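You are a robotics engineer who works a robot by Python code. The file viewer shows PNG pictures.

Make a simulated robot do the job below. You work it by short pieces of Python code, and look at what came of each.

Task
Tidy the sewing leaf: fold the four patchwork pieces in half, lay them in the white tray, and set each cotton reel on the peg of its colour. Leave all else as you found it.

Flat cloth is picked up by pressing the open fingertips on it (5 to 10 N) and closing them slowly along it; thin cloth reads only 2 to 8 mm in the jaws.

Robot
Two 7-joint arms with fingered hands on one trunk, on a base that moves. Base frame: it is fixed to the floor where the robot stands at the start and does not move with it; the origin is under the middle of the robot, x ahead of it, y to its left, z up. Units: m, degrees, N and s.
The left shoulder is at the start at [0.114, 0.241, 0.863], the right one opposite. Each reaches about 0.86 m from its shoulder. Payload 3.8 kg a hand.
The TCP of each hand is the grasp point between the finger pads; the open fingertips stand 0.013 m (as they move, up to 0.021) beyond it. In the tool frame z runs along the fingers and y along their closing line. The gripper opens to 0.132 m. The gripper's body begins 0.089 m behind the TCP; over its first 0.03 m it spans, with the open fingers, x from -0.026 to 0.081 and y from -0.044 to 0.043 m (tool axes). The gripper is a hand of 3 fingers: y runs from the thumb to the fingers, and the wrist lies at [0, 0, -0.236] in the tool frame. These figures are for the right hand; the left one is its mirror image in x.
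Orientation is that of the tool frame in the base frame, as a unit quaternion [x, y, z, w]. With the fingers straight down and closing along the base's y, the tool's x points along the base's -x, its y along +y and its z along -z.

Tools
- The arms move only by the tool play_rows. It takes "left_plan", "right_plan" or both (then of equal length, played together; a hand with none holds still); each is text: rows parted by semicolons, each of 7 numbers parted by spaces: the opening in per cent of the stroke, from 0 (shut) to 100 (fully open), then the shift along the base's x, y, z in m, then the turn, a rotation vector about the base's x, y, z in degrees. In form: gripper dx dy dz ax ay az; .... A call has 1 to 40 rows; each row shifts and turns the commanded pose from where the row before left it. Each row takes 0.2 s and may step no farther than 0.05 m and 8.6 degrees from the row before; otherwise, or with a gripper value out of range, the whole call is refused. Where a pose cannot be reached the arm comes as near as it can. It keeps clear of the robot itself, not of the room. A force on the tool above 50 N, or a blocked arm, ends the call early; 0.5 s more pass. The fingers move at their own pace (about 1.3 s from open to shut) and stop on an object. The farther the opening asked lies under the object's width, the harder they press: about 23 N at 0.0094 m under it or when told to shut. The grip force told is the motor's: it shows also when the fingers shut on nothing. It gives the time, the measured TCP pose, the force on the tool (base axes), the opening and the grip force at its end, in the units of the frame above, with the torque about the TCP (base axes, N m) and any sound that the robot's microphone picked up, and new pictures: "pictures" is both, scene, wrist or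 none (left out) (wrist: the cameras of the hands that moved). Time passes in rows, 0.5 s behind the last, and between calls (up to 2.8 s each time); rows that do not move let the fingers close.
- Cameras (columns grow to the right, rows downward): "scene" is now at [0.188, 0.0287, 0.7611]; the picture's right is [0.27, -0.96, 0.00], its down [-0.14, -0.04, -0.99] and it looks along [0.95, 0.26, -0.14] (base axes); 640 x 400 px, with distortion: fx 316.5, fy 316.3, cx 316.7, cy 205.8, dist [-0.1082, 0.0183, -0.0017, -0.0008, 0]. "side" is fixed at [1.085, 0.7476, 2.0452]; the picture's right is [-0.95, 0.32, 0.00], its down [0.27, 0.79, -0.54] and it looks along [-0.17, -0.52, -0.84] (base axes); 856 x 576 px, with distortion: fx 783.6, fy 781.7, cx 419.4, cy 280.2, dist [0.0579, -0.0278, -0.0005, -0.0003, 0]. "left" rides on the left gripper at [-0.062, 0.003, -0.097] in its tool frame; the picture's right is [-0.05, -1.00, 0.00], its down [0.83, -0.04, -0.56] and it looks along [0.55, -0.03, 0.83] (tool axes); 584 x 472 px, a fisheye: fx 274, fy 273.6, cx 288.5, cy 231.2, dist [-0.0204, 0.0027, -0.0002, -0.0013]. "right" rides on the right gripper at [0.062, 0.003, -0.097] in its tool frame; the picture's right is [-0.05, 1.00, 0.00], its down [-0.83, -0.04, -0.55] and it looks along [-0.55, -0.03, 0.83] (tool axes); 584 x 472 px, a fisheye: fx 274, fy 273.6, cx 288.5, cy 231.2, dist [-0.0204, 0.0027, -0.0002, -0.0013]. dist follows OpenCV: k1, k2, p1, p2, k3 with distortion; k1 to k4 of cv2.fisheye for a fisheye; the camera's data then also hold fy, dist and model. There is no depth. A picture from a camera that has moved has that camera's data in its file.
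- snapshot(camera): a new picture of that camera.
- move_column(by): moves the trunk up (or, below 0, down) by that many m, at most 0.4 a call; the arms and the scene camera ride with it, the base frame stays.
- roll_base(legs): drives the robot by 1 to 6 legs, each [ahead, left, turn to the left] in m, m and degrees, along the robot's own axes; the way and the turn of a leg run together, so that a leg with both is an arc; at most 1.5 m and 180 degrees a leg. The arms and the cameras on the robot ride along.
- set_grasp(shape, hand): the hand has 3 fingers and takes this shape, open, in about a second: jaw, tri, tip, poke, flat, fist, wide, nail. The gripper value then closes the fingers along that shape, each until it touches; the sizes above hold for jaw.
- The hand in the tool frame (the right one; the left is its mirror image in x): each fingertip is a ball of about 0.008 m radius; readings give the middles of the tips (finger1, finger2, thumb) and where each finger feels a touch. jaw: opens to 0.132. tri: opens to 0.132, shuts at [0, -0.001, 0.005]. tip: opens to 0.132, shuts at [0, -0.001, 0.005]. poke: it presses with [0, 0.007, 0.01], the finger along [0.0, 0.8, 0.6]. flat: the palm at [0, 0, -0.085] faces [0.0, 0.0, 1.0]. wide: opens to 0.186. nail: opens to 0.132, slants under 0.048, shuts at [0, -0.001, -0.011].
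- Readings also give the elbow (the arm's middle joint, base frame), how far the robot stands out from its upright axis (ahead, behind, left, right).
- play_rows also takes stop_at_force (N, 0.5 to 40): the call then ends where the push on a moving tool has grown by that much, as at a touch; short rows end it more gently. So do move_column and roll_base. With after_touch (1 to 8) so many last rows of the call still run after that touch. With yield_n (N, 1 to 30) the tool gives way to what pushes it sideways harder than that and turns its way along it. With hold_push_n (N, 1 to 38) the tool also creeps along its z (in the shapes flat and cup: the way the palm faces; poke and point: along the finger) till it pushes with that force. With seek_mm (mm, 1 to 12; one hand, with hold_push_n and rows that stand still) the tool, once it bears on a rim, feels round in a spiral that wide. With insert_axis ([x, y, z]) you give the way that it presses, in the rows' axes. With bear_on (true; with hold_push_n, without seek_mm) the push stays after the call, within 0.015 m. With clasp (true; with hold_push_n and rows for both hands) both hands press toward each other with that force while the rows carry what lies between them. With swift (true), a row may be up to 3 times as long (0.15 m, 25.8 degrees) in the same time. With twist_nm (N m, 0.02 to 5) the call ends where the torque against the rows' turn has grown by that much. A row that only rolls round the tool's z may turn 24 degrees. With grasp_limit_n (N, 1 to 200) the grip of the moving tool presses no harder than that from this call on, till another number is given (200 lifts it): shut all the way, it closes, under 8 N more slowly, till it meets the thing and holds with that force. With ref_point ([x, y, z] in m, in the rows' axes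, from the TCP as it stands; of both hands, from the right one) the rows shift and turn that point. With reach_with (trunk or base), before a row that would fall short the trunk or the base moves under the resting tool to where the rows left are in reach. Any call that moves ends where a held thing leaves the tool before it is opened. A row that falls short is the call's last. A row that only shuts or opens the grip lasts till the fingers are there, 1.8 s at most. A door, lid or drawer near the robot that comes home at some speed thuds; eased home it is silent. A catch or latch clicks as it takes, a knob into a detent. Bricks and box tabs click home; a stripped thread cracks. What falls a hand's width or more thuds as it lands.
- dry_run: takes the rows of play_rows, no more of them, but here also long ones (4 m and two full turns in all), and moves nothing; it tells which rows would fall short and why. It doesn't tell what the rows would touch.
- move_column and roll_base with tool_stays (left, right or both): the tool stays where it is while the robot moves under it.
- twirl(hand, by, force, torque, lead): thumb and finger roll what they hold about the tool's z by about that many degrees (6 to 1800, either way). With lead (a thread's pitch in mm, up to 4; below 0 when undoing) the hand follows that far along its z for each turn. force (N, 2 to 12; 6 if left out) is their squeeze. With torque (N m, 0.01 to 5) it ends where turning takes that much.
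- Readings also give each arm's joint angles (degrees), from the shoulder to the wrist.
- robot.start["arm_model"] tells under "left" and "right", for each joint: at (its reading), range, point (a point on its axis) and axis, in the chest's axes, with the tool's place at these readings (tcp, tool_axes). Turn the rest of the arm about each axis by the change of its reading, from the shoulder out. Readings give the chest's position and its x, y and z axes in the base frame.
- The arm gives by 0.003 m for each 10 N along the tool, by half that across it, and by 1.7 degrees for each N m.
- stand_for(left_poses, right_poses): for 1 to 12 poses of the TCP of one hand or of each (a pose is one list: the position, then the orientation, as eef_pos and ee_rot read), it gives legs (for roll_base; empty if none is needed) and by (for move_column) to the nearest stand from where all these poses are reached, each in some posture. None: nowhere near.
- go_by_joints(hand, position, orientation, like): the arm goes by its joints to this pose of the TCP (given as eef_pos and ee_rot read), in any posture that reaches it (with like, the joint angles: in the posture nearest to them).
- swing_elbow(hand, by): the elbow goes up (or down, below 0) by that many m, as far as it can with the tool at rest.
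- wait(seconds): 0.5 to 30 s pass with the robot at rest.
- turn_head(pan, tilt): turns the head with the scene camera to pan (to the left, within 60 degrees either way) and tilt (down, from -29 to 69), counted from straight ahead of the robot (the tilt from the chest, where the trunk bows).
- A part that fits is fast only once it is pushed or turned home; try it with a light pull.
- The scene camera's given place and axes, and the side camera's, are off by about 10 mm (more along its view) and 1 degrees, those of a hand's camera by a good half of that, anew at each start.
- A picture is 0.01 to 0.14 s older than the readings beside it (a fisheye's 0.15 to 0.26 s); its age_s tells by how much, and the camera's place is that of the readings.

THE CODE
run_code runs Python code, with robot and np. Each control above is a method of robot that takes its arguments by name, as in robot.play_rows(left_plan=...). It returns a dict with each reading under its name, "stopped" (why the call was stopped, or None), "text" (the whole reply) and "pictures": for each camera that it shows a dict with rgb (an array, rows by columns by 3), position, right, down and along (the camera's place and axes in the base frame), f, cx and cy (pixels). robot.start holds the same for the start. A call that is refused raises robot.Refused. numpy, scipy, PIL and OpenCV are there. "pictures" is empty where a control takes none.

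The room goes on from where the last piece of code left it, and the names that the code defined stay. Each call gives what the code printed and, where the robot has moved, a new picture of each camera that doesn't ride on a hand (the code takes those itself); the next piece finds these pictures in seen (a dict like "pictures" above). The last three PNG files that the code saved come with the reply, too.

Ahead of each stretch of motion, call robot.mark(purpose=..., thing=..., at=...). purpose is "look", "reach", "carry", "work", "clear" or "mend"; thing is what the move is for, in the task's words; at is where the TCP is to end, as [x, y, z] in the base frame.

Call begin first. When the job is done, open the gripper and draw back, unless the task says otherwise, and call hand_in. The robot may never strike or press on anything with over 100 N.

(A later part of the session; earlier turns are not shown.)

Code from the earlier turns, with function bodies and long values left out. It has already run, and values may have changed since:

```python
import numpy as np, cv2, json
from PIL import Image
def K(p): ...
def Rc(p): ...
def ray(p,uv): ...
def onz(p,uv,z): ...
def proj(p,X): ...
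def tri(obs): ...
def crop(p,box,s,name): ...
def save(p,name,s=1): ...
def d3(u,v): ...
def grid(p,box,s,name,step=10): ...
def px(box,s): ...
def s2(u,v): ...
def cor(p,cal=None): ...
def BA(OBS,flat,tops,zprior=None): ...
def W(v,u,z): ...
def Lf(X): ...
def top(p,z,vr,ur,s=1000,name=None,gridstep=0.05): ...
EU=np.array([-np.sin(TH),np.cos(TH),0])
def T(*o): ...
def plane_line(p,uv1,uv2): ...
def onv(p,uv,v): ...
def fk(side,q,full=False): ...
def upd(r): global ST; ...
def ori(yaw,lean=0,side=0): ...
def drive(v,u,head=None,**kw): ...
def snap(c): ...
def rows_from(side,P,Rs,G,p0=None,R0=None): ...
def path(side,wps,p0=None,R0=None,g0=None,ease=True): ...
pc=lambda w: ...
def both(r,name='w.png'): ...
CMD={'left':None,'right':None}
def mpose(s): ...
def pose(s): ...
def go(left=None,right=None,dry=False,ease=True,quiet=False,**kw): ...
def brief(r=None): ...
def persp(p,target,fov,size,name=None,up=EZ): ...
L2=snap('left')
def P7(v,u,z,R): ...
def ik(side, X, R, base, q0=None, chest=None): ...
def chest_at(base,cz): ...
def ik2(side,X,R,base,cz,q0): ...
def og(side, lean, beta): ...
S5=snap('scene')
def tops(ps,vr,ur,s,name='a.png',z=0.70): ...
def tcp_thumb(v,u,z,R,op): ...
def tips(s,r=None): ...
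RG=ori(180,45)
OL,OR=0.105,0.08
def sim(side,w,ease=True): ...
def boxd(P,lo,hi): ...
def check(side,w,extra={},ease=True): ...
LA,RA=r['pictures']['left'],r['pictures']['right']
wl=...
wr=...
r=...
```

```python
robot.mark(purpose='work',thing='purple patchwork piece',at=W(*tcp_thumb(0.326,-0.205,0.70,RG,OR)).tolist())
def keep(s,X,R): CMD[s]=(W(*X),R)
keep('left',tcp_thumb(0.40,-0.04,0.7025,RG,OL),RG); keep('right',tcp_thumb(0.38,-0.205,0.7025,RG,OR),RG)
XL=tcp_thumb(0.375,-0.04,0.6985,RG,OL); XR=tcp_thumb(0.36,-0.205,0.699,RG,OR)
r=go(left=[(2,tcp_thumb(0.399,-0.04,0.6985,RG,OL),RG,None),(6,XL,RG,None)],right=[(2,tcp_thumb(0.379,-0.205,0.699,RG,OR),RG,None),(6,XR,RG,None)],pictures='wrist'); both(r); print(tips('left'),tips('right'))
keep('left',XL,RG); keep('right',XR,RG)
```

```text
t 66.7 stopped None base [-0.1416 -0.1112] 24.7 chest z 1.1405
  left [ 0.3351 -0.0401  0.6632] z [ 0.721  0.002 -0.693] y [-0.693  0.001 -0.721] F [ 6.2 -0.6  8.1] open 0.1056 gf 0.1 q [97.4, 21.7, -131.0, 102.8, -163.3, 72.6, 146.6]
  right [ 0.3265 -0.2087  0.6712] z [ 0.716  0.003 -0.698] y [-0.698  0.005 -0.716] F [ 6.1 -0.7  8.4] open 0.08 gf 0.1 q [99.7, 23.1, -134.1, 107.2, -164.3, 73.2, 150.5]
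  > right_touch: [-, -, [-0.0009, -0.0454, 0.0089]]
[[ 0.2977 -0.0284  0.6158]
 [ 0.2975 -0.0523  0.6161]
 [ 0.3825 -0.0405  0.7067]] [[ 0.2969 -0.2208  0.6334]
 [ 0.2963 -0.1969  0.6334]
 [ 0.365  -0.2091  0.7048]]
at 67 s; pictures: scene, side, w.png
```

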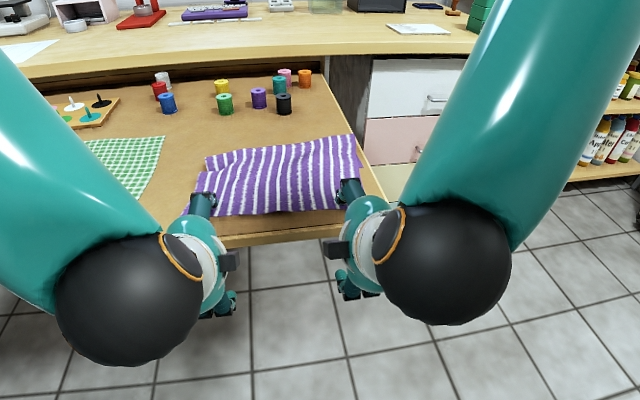

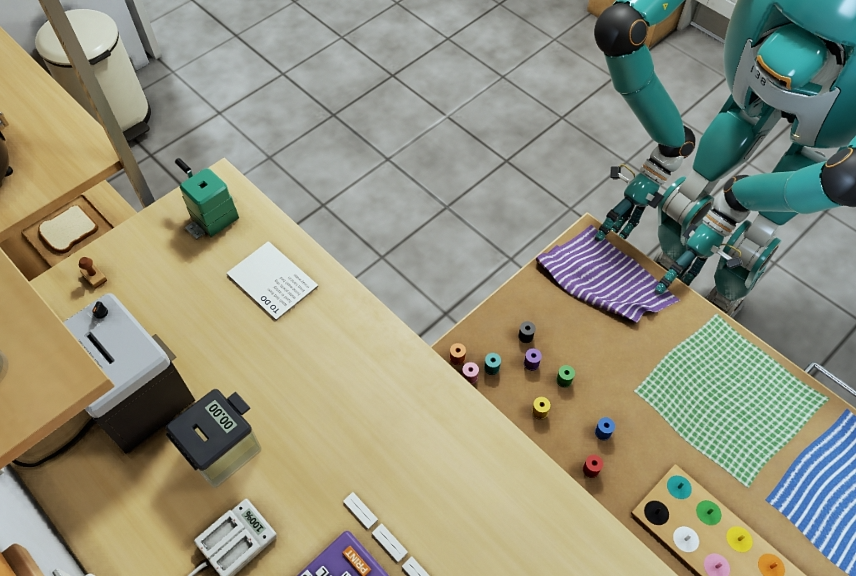

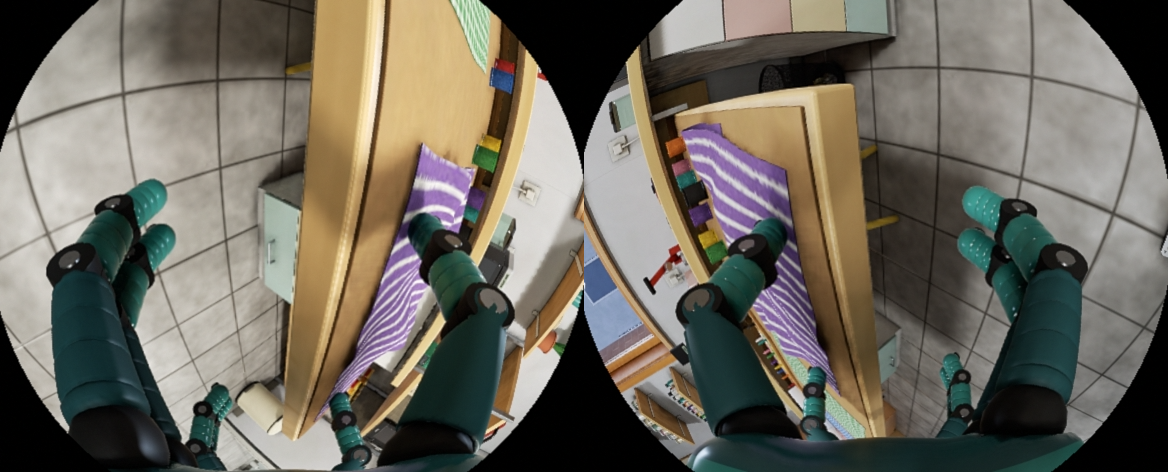

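```python
EDGE=0.321
r=go(left=[(10,tcp_thumb(0.324,-0.04,0.699,RG,OL),RG,None),(3,tcp_thumb(0.321,-0.04,0.7085,RG,OL),RG,None)],right=[(10,tcp_thumb(0.324,-0.205,0.699,RG,OR),RG,None),(3,tcp_thumb(0.321,-0.205,0.7085,RG,OR),RG,None)],pictures='wrist'); both(r); print(tips('left'),tips('right'))
LA,RA=snap('left'),snap('right')
Image.fromarray(np.hstack([persp(LA,W(0.32,-0.04,0.70),60,600),persp(RA,W(0.32,-0.205,0.70),60,600)])).save('a.png')
Image.fromarray(np.hstack([persp(RA,W(0.32,-0.04,0.70),30,600),persp(LA,W(0.32,-0.205,0.70),30,600)])).save('b.png')
```

```text
t 70.6 stopped None base [-0.1417 -0.1112] 24.7 chest z 1.1395
  left [ 0.2753 -0.0381  0.6668] z [ 0.709  0.003 -0.705] y [-0.705  0.003 -0.709] F [0.2 0.8 0.3] open 0.1049 gf 0.0 q [96.7, 19.8, -132.0, 111.8, -163.5, 82.0, 150.7]
  right [ 0.2838 -0.2066  0.6758] z [ 0.707  0.    -0.707] y [-0.707  0.    -0.707] F [ 0.1 -0.   0.4] open 0.0785 gf 0.1 q [99.7, 21.2, -134.6, 114.0, -163.6, 80.5, 153.5]
[[ 0.237  -0.0263  0.62  ]
 [ 0.2369 -0.0502  0.6203]
 [ 0.3221 -0.0386  0.7062]] [[ 0.2537 -0.219   0.6384]
 [ 0.2531 -0.1951  0.6383]
 [ 0.3213 -0.2062  0.7061]]
at 71 s; pictures: scene, side, w.png, a.png, b.png
```

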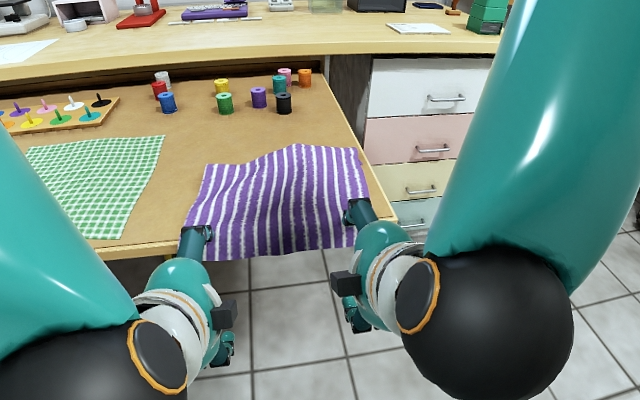

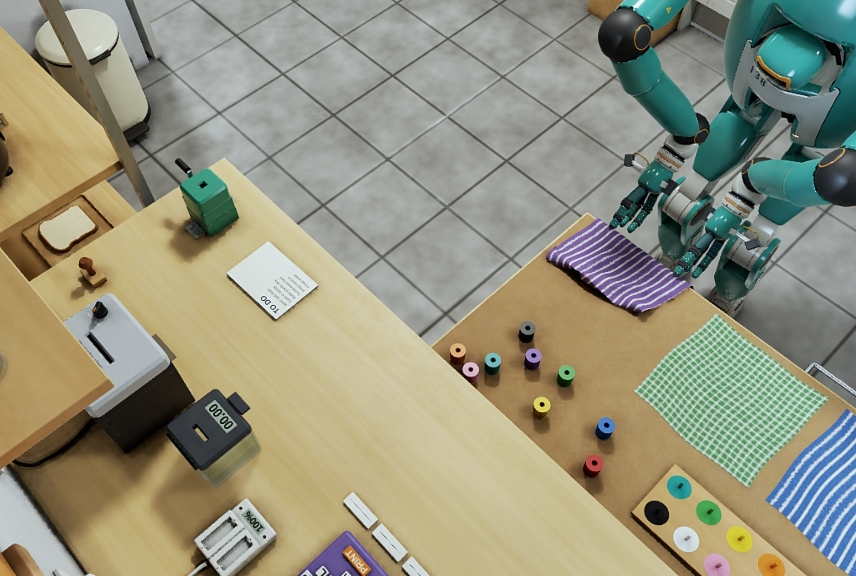

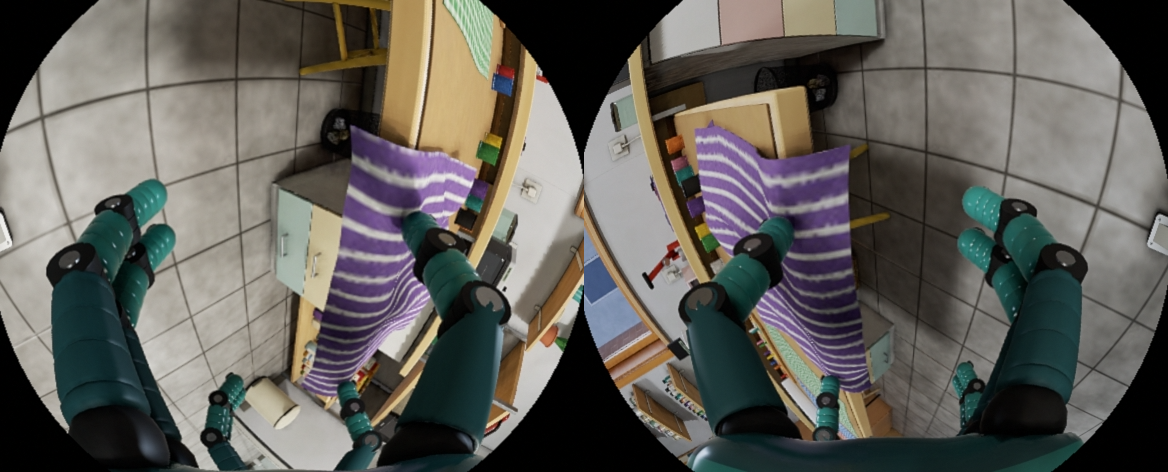

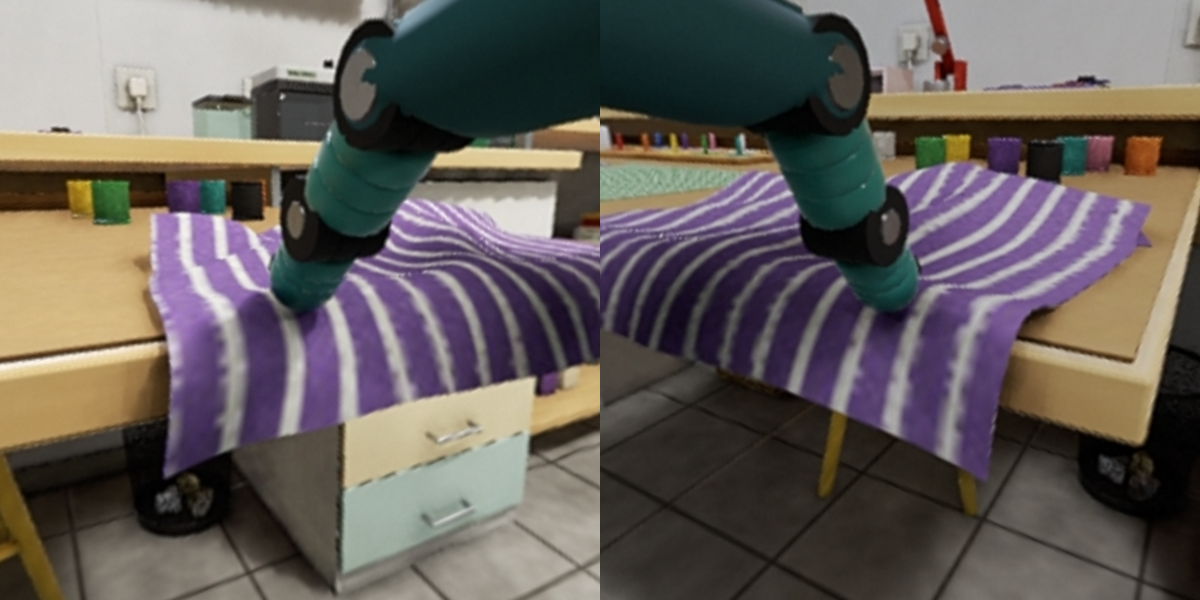

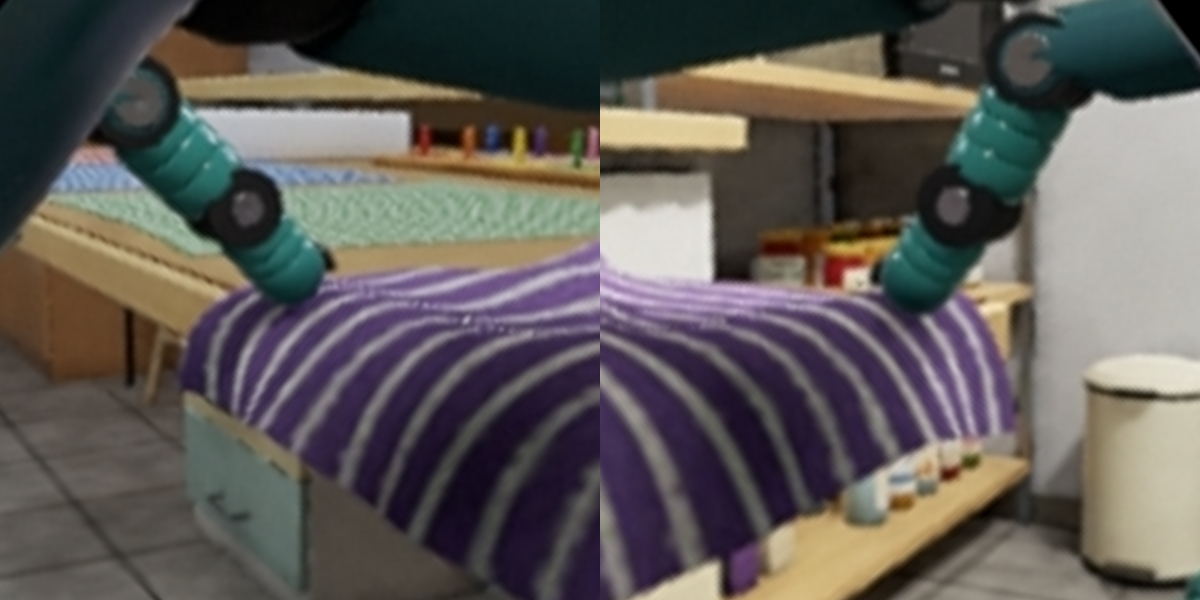

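```python
def onu(p,uv,u):
    q=cor(p); d=ray(q,uv); o=q['position']; t=(u-o@EU)/(d@EU); return Lf(o+d*t[:,None])
print(onu(LA,[(350,125)],0.0),onu(RA,[(266,145)],-0.242))
SS=snap('scene'); print(T((LA,(350,125)),(RA,(283,390))),T((RA,(266,145)),(LA,(303,387))))
def tcp_fing(v,u,z,R,op):
    t=np.array([0,(op/2+0.008),0.005]); return tuple(Lf(W(v,u,z)-R.apply(t)))
def scoop(u,op0):
    return [(3,tcp_thumb(0.328,u,0.718,RG,op0-0.01),RG,pc(op0-0.01)),(5,tcp_fing(0.308,u,0.661,RG,0.064),RG,pc(0.064)),(5,tcp_fing(0.307,u,0.692,RG,0.018),RG,pc(0.018))]
wl=scoop(-0.04,OL); wr=scoop(-0.205,OR)
check('left',wl); check('right',wr)
for p,R,op,_,_ in sim('right',wr): print(np.round(Lf(p+R.apply([[0,op/2+0.008,0.005],[0,-op/2-0.0085,0.004]]))[:,[0,2]].ravel(),3),end=' ')
```

```text
[[ 0.3049 -0.      0.6694]] [[ 0.2901 -0.242   0.677 ]]
(array([0.3017, 0.0011, 0.6756]), [array([8.8, 1.2]), array([ 3.4, -0.8])]) (array([ 0.3035, -0.2375,  0.6674]), [array([-2.4,  0.3]), array([-1.1, -0.1])])
left rows 13 max step 0.013 0.0 {('fing', 'leaf'): (0.0064, 12), ('thumb', 'leaf'): (0.0027, 0)}
right rows 13 max step 0.01 0.0 {('fing', 'leaf'): (0.0064, 12), ('thumb', 'leaf'): (0.0031, 0)}
[0.256 0.644 0.321 0.711] [0.261 0.651 0.324 0.715] [0.267 0.656 0.328 0.718] [0.275 0.657 0.334 0.718] [0.285 0.658 0.344 0.718] [0.296 0.659 0.354 0.718] [0.304 0.66  0.361 0.718] [0.308 0.661 0.364 0.719] [0.309 0.666 0.359 0.717] [0.308 0.673 0.352 0.718] [0.307 0.681 0.343 0.719] [0.306 0.687 0.336 0.719] [0.307 0.692 0.331 0.717]
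at 71 s; pictures: none, as the robot has not moved
```

```python
def scoop(u,op0):
    o1=min(op0,0.078)
    return [(3,tcp_thumb(0.330,u,0.719,RG,op0-0.004),RG,pc(op0-0.004)),(6,tcp_fing(0.317,u,0.654,RG,0.074),RG,pc(0.074)),(4,tcp_fing(0.308,u,0.676,RG,0.042),RG,pc(0.042)),(4,tcp_fing(0.302,u,0.696,RG,0.014),RG,pc(0.014))]
wl=scoop(-0.04,OL); wr=scoop(-0.205,OR)
check('left',wl); check('right',wr)
robot.mark(purpose='reach',thing='purple patchwork piece',at=W(*wr[-1][1]).tolist())
r=go(left=wl,right=wr,pictures='wrist'); both(r); print(tips('left'),tips('right'))
def views(uL,uR,v=0.315,z=0.70):
    global LA,RA
    LA,RA=snap('left'),snap('right')
    Image.fromarray(np.vstack([np.hstack([persp(LA,W(v,uL,z),60,500),persp(RA,W(v,uR,z),60,500)]),np.hstack([persp(RA,W(v,uL,z),28,500),persp(LA,W(v,uR,z),28,500)])])).save('a.png')
views(-0.04,-0.205)
```

```text
left rows 17 max step 0.014 0.0 {('fing', 'leaf'): (0.0068, 12), ('thumb', 'leaf'): (0.0033, 0)}
right rows 17 max step 0.012 0.0 {('fing', 'leaf'): (0.0068, 12), ('thumb', 'leaf'): (0.0037, 0)}
t 75.1 stopped None base [-0.1417 -0.1112] 24.7 chest z 1.1399
  left [ 0.309  -0.0397  0.7093] z [ 0.707  0.004 -0.707] y [-0.707  0.002 -0.707] F [-0.6  0.7 -0.8] open 0.0136 gf 0.1 q [102.2, 25.5, -128.3, 114.9, -160.5, 78.5, 145.7]
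  right [ 0.3073 -0.2071  0.7097] z [ 0.706 -0.002 -0.708] y [-0.708  0.003 -0.706] F [0.3 0.3 0.4] open 0.0128 gf 0.1 q [101.4, 28.0, -129.3, 116.5, -162.8, 78.7, 146.2]
[[ 0.3017 -0.0277  0.6958]
 [ 0.3026 -0.0518  0.6957]
 [ 0.3228 -0.0403  0.7183]] [[ 0.3009 -0.2188  0.6963]
 [ 0.3011 -0.1951  0.6957]
 [ 0.3202 -0.2077  0.7173]]
at 75 s; pictures: scene, side, w.png, a.png
```

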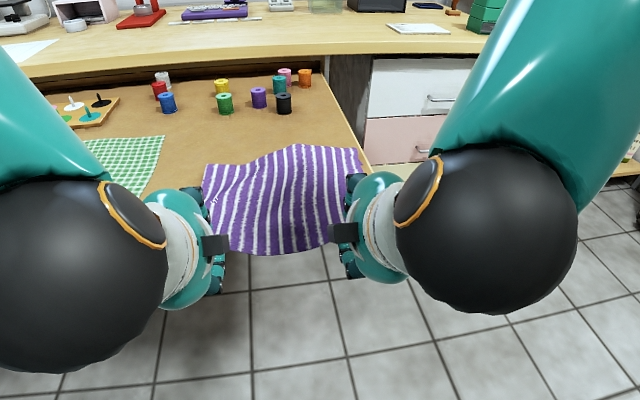

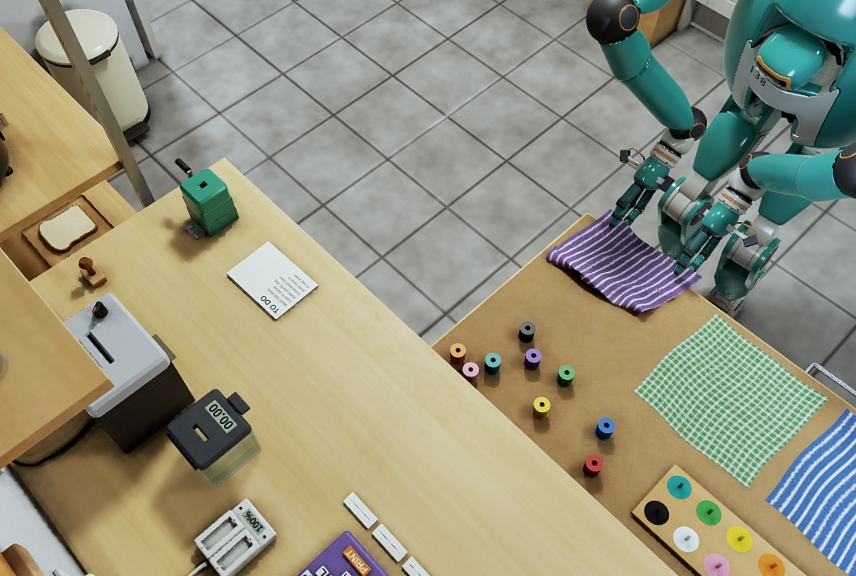

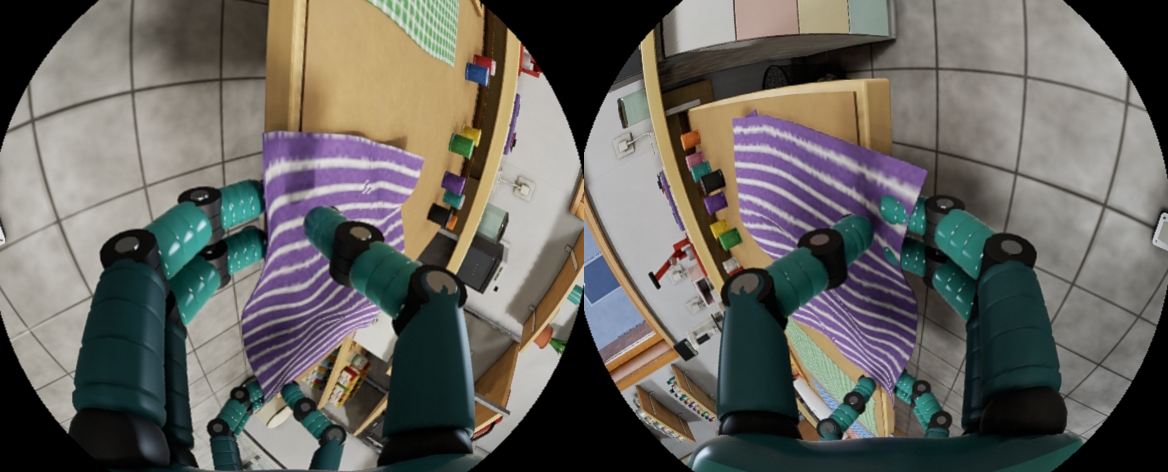

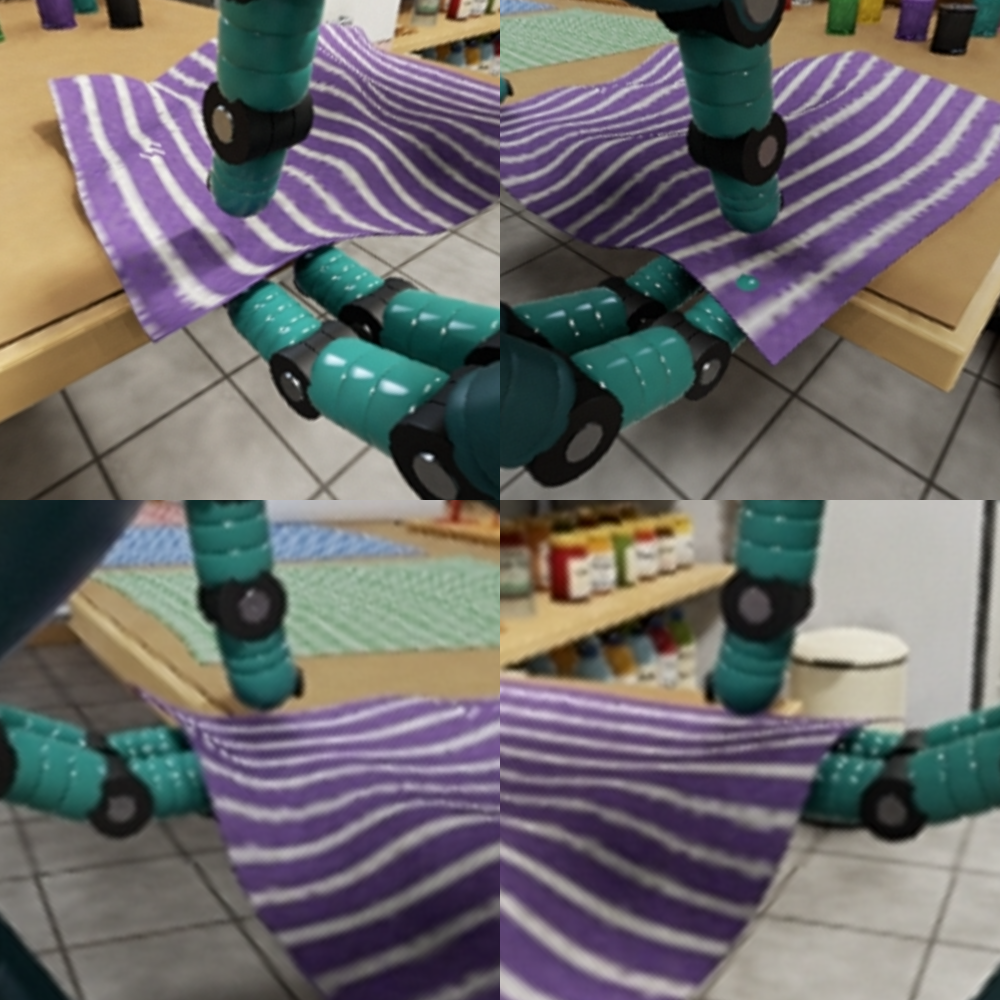

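```python
wl=[(3,tcp_fing(0.308,-0.04,0.697,RG,0.0),RG,0),(1,None,None,0)]; wr=[(3,tcp_fing(0.303,-0.205,0.697,RG,0.0),RG,0),(1,None,None,0)]
go(left=wl,right=wr); print(tips('left'),tips('right'))
robot.mark(purpose='work',thing='purple patchwork piece',at=W(0.31,-0.205,0.78).tolist())
RH=ori(180,32)
r=go(left=[(7,(0.315,-0.04,0.775),RH,0)],right=[(7,(0.315,-0.205,0.775),RH,0)],pictures='wrist'); both(r); print(tips('left'),tips('right'))
views(-0.04,-0.205,0.315,0.765)
```

```text
t 76.5 stopped None base [-0.1417 -0.1112] 24.7 chest z 1.1395
  left [ 0.3096 -0.0401  0.7049] z [ 0.71   0.002 -0.704] y [-0.704  0.002 -0.71 ] F [ 0.4  0.  -0.6] open 0.0 gf 0.7 q [102.3, 24.9, -129.0, 114.1, -160.6, 78.0, 146.4]
  right [ 0.3037 -0.2063  0.7054] z [ 0.706 -0.002 -0.708] y [-0.708  0.003 -0.706] F [ 0.5 -0.1  0.4] open 0.0001 gf 0.0 q [100.9, 27.6, -129.3, 116.4, -163.1, 79.2, 146.4]
[[ 0.309  -0.0264  0.6962]
 [ 0.3102 -0.0525  0.6968]
 [ 0.3179 -0.0402  0.706 ]] [[ 0.3027 -0.2185  0.6963]
 [ 0.3054 -0.1947  0.6969]
 [ 0.3137 -0.2072  0.7086]]
t 78.4 stopped None base [-0.1417 -0.1112] 24.7 chest z 1.14
  left [ 0.3147 -0.0402  0.7779] z [ 0.53   0.001 -0.848] y [-0.848 -0.002 -0.53 ] F [ 0.4 -2.7  0.2] open 0.0 gf 22.7 q [116.1, 34.8, -123.8, 120.8, -140.2, 62.0, 133.9]
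  right [ 0.3152 -0.2059  0.7745] z [ 0.537  0.003 -0.844] y [-0.844 -0.    -0.537] F [1.1 2.5 0. ] open 0.0001 gf 23.0 q [115.2, 37.5, -124.9, 122.5, -143.2, 62.3, 134.3]
[[ 0.3149 -0.0272  0.7702]
 [ 0.3161 -0.0518  0.7722]
 [ 0.3196 -0.0407  0.7765]] [[ 0.3153 -0.2174  0.7687]
 [ 0.3162 -0.1938  0.7686]
 [ 0.3216 -0.2059  0.7748]]
at 78 s; pictures: scene, side, w.png, a.png
```

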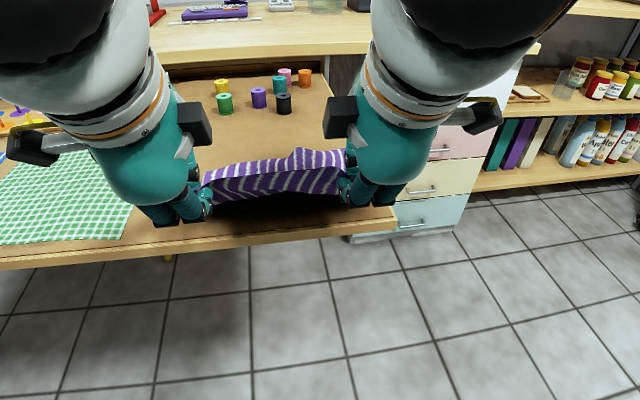

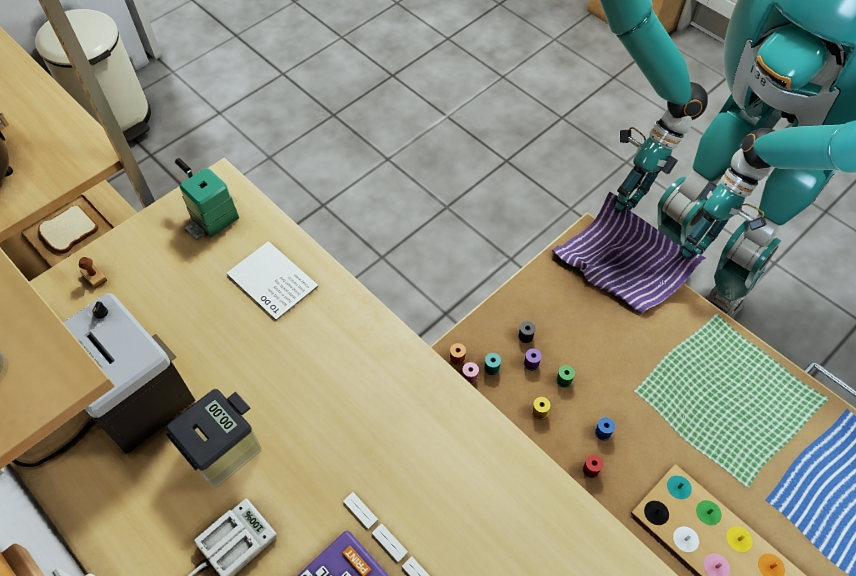

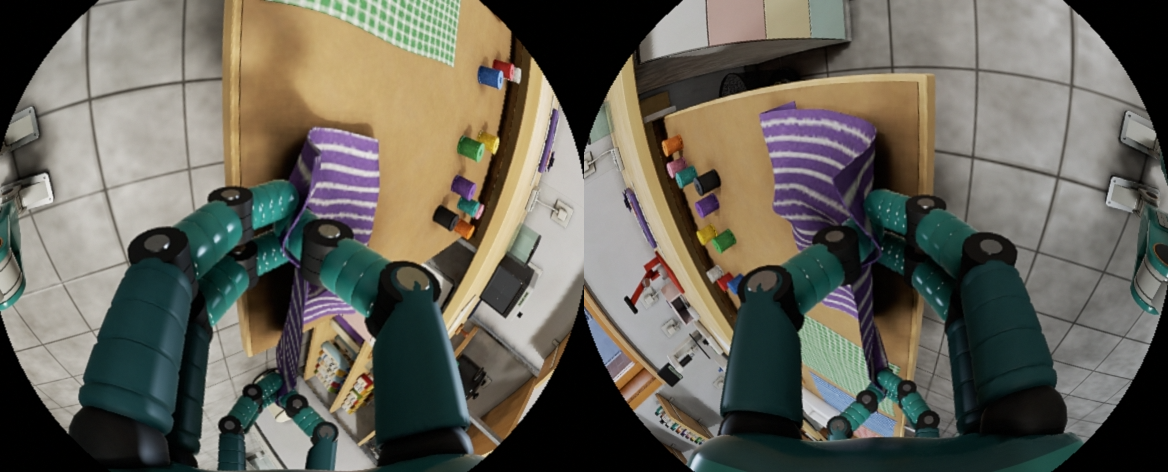

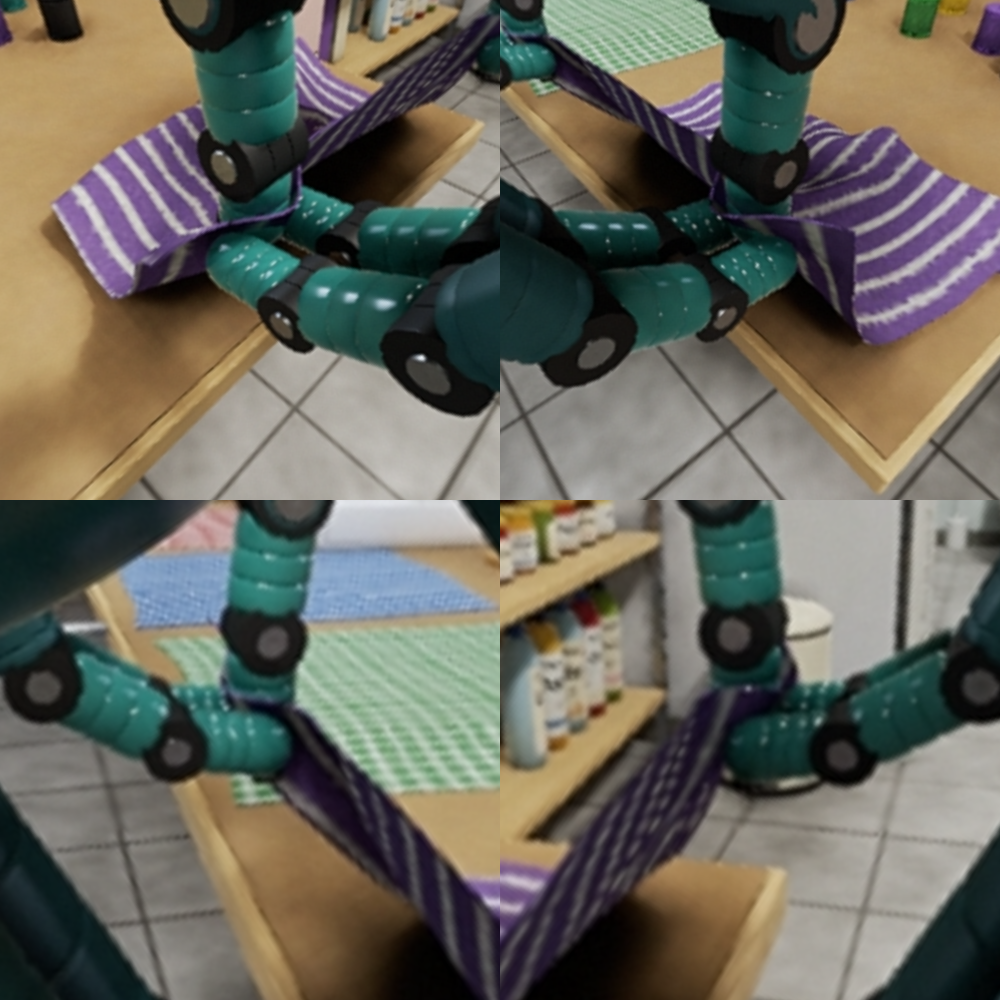

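```python
RV=ori(180,10)
wl=[(6,(0.36,-0.043,0.87),ori(180,20),0),(8,(0.42,-0.043,0.955),RV,0),(2,None,None,0)]; wr=[(6,(0.36,-0.203,0.87),ori(180,20),0),(8,(0.42,-0.203,0.955),RV,0),(2,None,None,0)]
d=go(left=wl,right=wr,dry=True)
robot.mark(purpose='work',thing='purple patchwork piece',at=W(0.42,-0.203,0.955).tolist())
r=go(left=wl,right=wr,pictures='wrist'); both(r); print(tips('left'),tips('right'))
```

```text
DRY every row is in reach
t 81.8 stopped None base [-0.1417 -0.1112] 24.7 chest z 1.1391
  left [ 0.4187 -0.0434  0.9541] z [ 0.177  0.001 -0.984] y [-0.984 -0.004 -0.177] F [ 0.  -1.7 -0.1] open 0.0 gf 23.4 q [131.9, 44.3, -112.7, 89.0, -69.2, 61.0, 62.8]
  right [ 0.4199 -0.2037  0.9542] z [ 0.181  0.005 -0.983] y [-0.983  0.    -0.181] F [-0.2  1.6 -0.6] open 0.0001 gf 22.7 q [132.5, 47.0, -114.5, 90.9, -69.2, 59.5, 61.6]
[[ 0.4166 -0.0315  0.9496]
 [ 0.4178 -0.055   0.9495]
 [ 0.4227 -0.0439  0.951 ]] [[ 0.4185 -0.2152  0.9496]
 [ 0.4187 -0.1916  0.9483]
 [ 0.426  -0.2037  0.9521]]
at 82 s; pictures: scene, side, w.png
```

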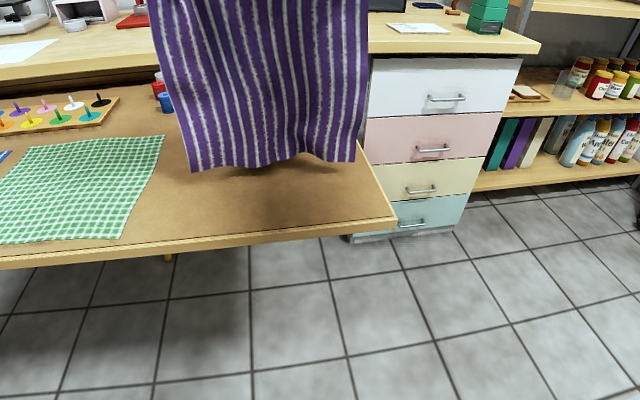

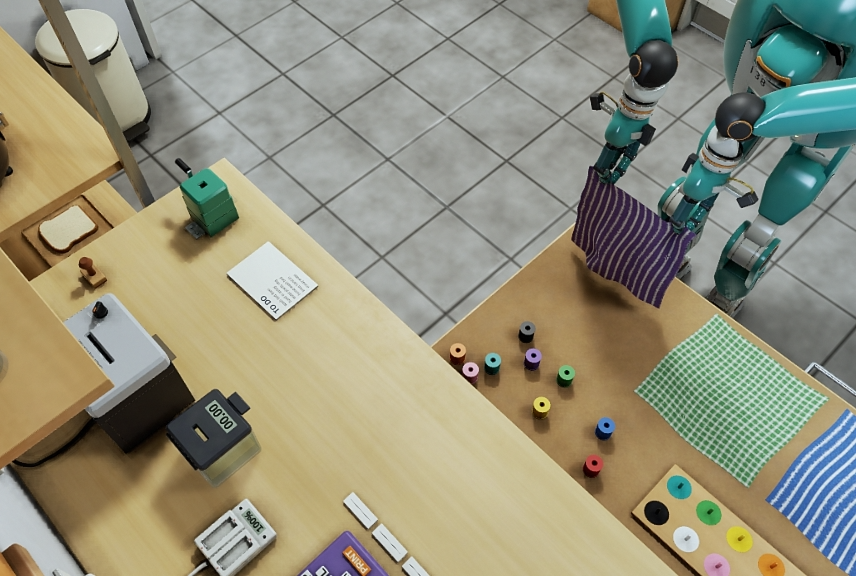

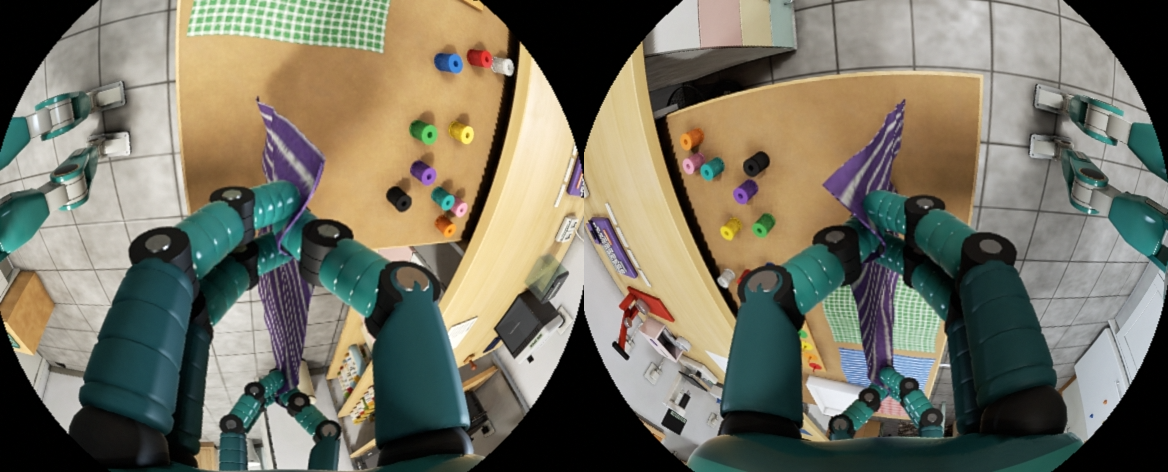

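```python
LA,RA=snap('left'),snap('right'); SS=snap('scene')
print(T((SS,(191,173)),(LA,(258,98))),T((SS,(355,162)),(RA,(321,99))))
def two(pts,uL,uR,g=0):
    return dict(left=[(n,(v,uL,z),ori(180,le),g) for n,v,z,le in pts],right=[(n,(v,uR,z),ori(180,le),g) for n,v,z,le in pts])
pl=two([(4,0.452,0.948,10),(5,0.415,0.922,12),(7,0.335,0.878,15)],-0.043,-0.203)
d=go(**pl,dry=True)
robot.mark(purpose='work',thing='purple patchwork piece',at=W(0.335,-0.203,0.878).tolist())
r=go(**pl,pictures='wrist'); both(r)
LA,RA=snap('left'),snap('right'); SD=snap('side')
tops([LA,RA,SD],(0.28,0.52),(-0.29,0.05),1300,z=0.698)
```

```text
(array([ 0.4223, -0.0153,  0.7263]), [array([-0.2,  0.1]), array([0.1, 0.2])]) (array([ 0.4182, -0.2356,  0.7242]), [array([-1.9, -0.5]), array([ 0.9, -2.1])])
DRY every row is in reach
t 87.1 stopped None base [-0.1417 -0.1112] 24.7 chest z 1.14
  left [ 0.3339 -0.0439  0.8783] z [ 0.256 -0.003 -0.967] y [-0.967  0.003 -0.256] F [-1.  -1.6  0.6] open 0.0 gf 23.1 q [132.9, 43.6, -121.6, 113.1, -92.0, 47.1, 93.8]
  right [ 0.3355 -0.2049  0.8765] z [ 0.256  0.002 -0.967] y [-0.967 -0.003 -0.256] F [0.2 1.3 0.3] open 0.0001 gf 23.1 q [133.8, 45.6, -124.2, 114.7, -92.8, 45.4, 93.3]
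at 88 s; pictures: scene, side, w.png, a.png
```

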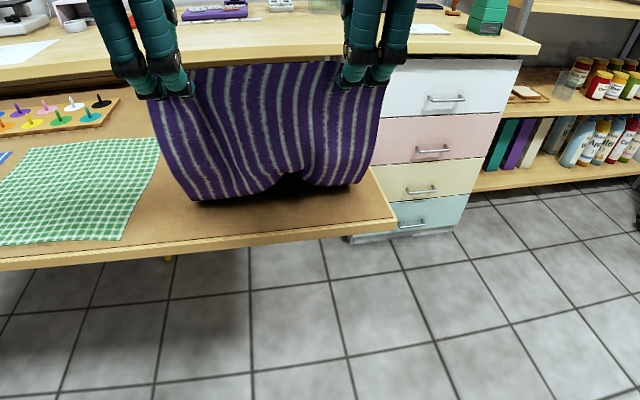

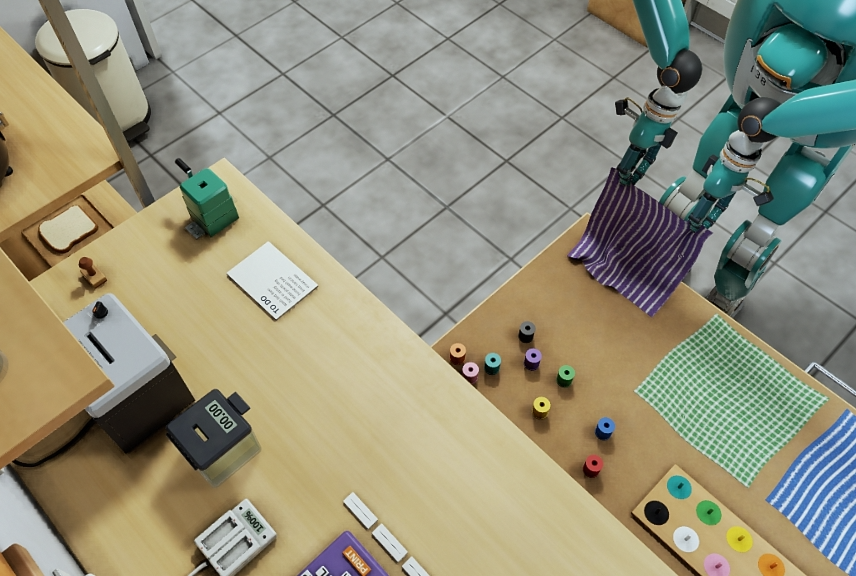

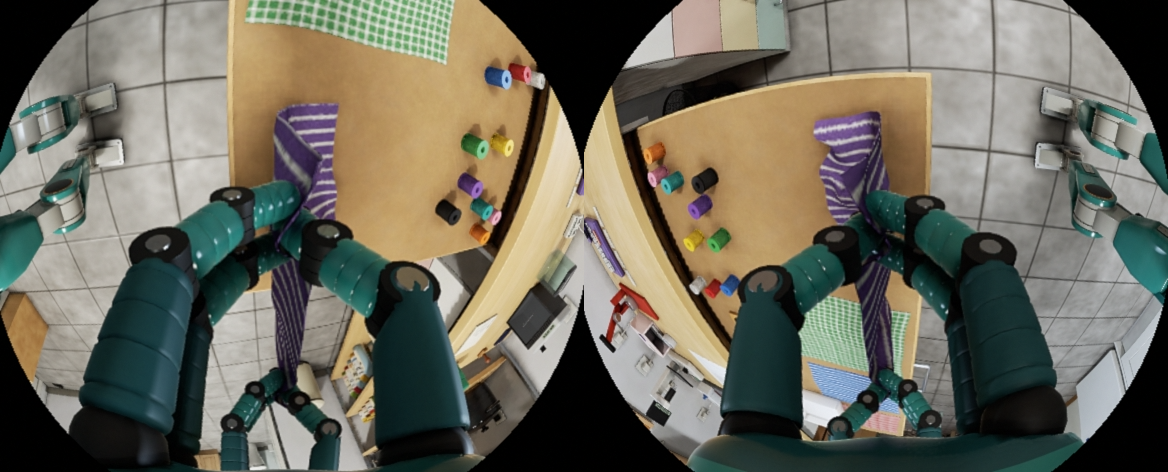

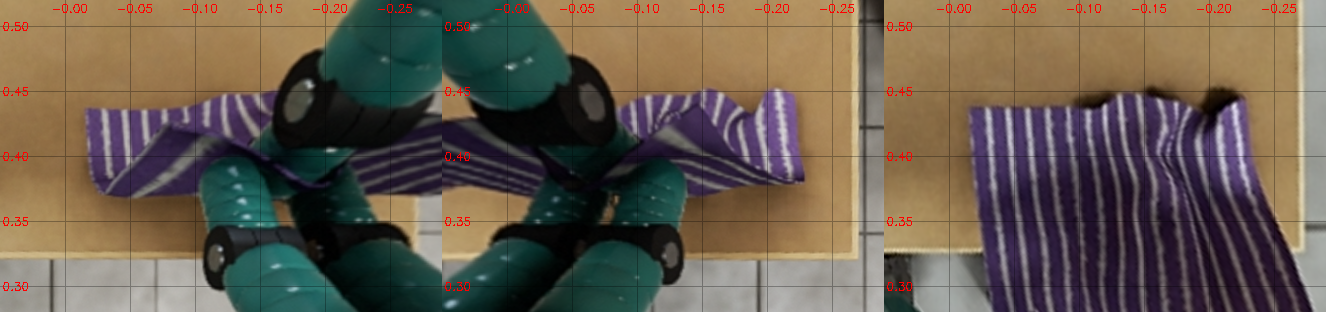

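```python
pl=two([(8,0.285,0.86,18)],-0.043,-0.203)
d=go(**pl,dry=True)
r=go(**pl,pictures='wrist'); both(r)
LA,RA=snap('left'),snap('right'); SD=snap('side')
tops([LA,RA,SD],(0.28,0.52),(-0.29,0.05),1300,z=0.698)
```

```text
DRY every row is in reach
t 90.6 stopped None base [-0.1417 -0.1112] 24.7 chest z 1.1382
  left [ 0.2855 -0.0446  0.8596] z [ 0.307 -0.002 -0.952] y [-0.952 -0.001 -0.307] F [ 0.1 -2.   0.4] open 0.0 gf 23.3 q [133.4, 41.7, -123.0, 124.6, -107.4, 48.4, 114.3]
  right [ 0.285  -0.2047  0.8587] z [ 0.307  0.001 -0.952] y [-0.952 -0.001 -0.307] F [ 0.8  1.7 -0.3] open 0.0001 gf 22.9 q [133.9, 44.3, -125.3, 126.7, -109.5, 47.2, 114.4]
at 91 s; pictures: scene, side, w.png, a.png
```

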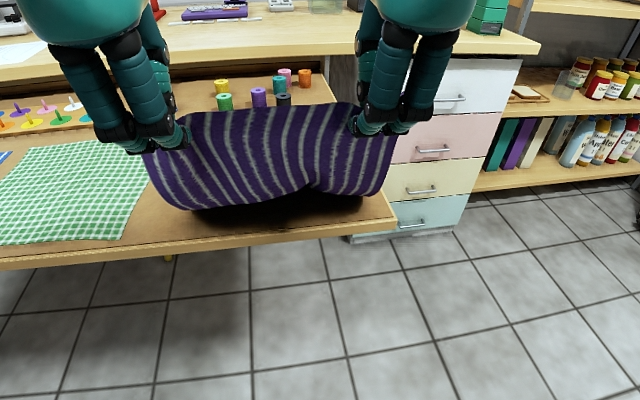

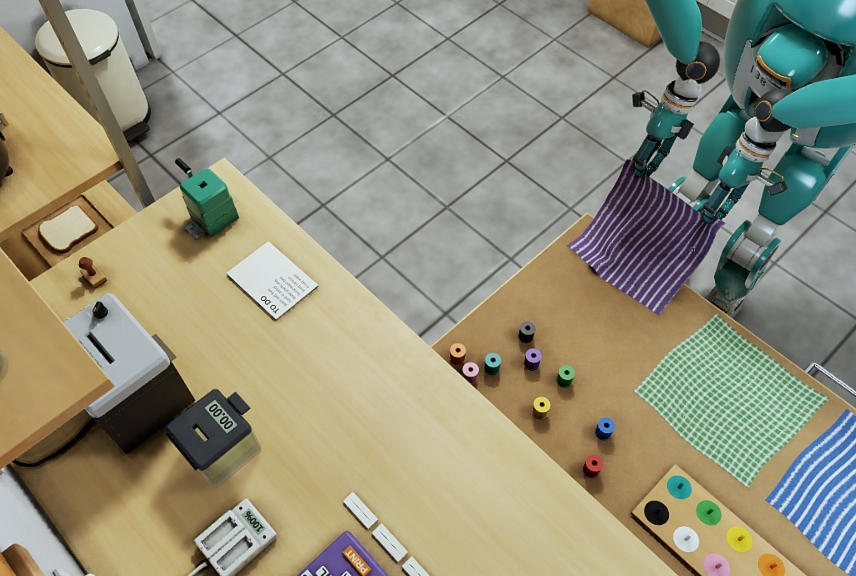

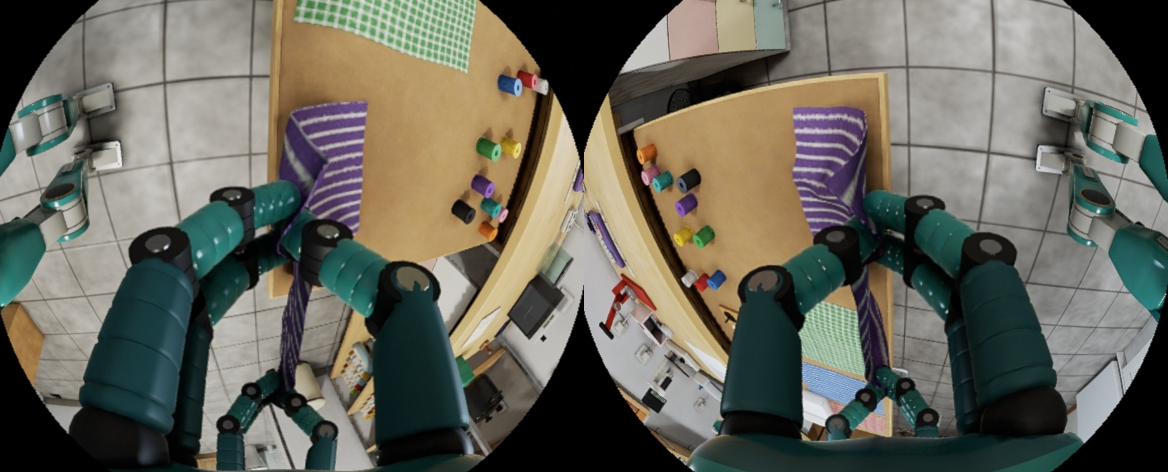

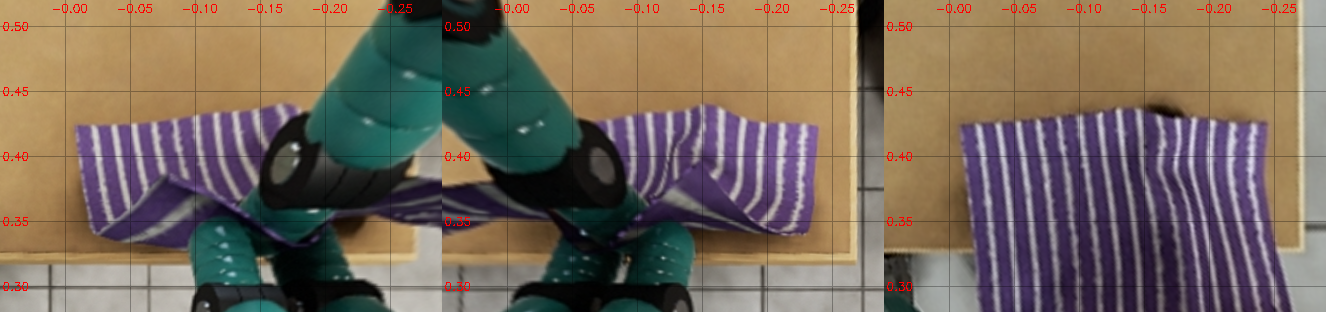

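```python
pl=two([(3,0.272,0.857,18),(4,0.285,0.828,14),(5,0.335,0.79,4),(5,0.378,0.745,-8),(4,0.394,0.719,-12)],-0.043,-0.203)
d=go(**pl,dry=True)
robot.mark(purpose='work',thing='purple patchwork piece',at=W(0.394,-0.203,0.719).tolist())
r=go(**pl,pictures='wrist'); both(r)
LA,RA=snap('left'),snap('right'); SD=snap('side')
tops([LA,RA,SD],(0.25,0.50),(-0.29,0.05),1300,z=0.698)
```

```text
DRY every row is in reach
t 96.6 stopped None base [-0.1417 -0.1112] 24.7 chest z 1.14
  left [ 0.3947 -0.0425  0.7206] z [-0.204 -0.003 -0.979] y [-0.979  0.005  0.204] F [ 0.7 -0.8  4.7] open 0.0 gf 22.7 q [101.2, 24.8, -110.1, 53.7, -60.9, 65.8, 40.7]
  right [ 0.394  -0.2041  0.7184] z [-0.206  0.004 -0.978] y [-0.979 -0.001  0.206] F [0.5 2.2 0.1] open 0.0001 gf 22.5 q [101.3, 27.4, -111.5, 56.1, -60.0, 64.5, 40.1]
at 97 s; pictures: scene, side, w.png, a.png
```

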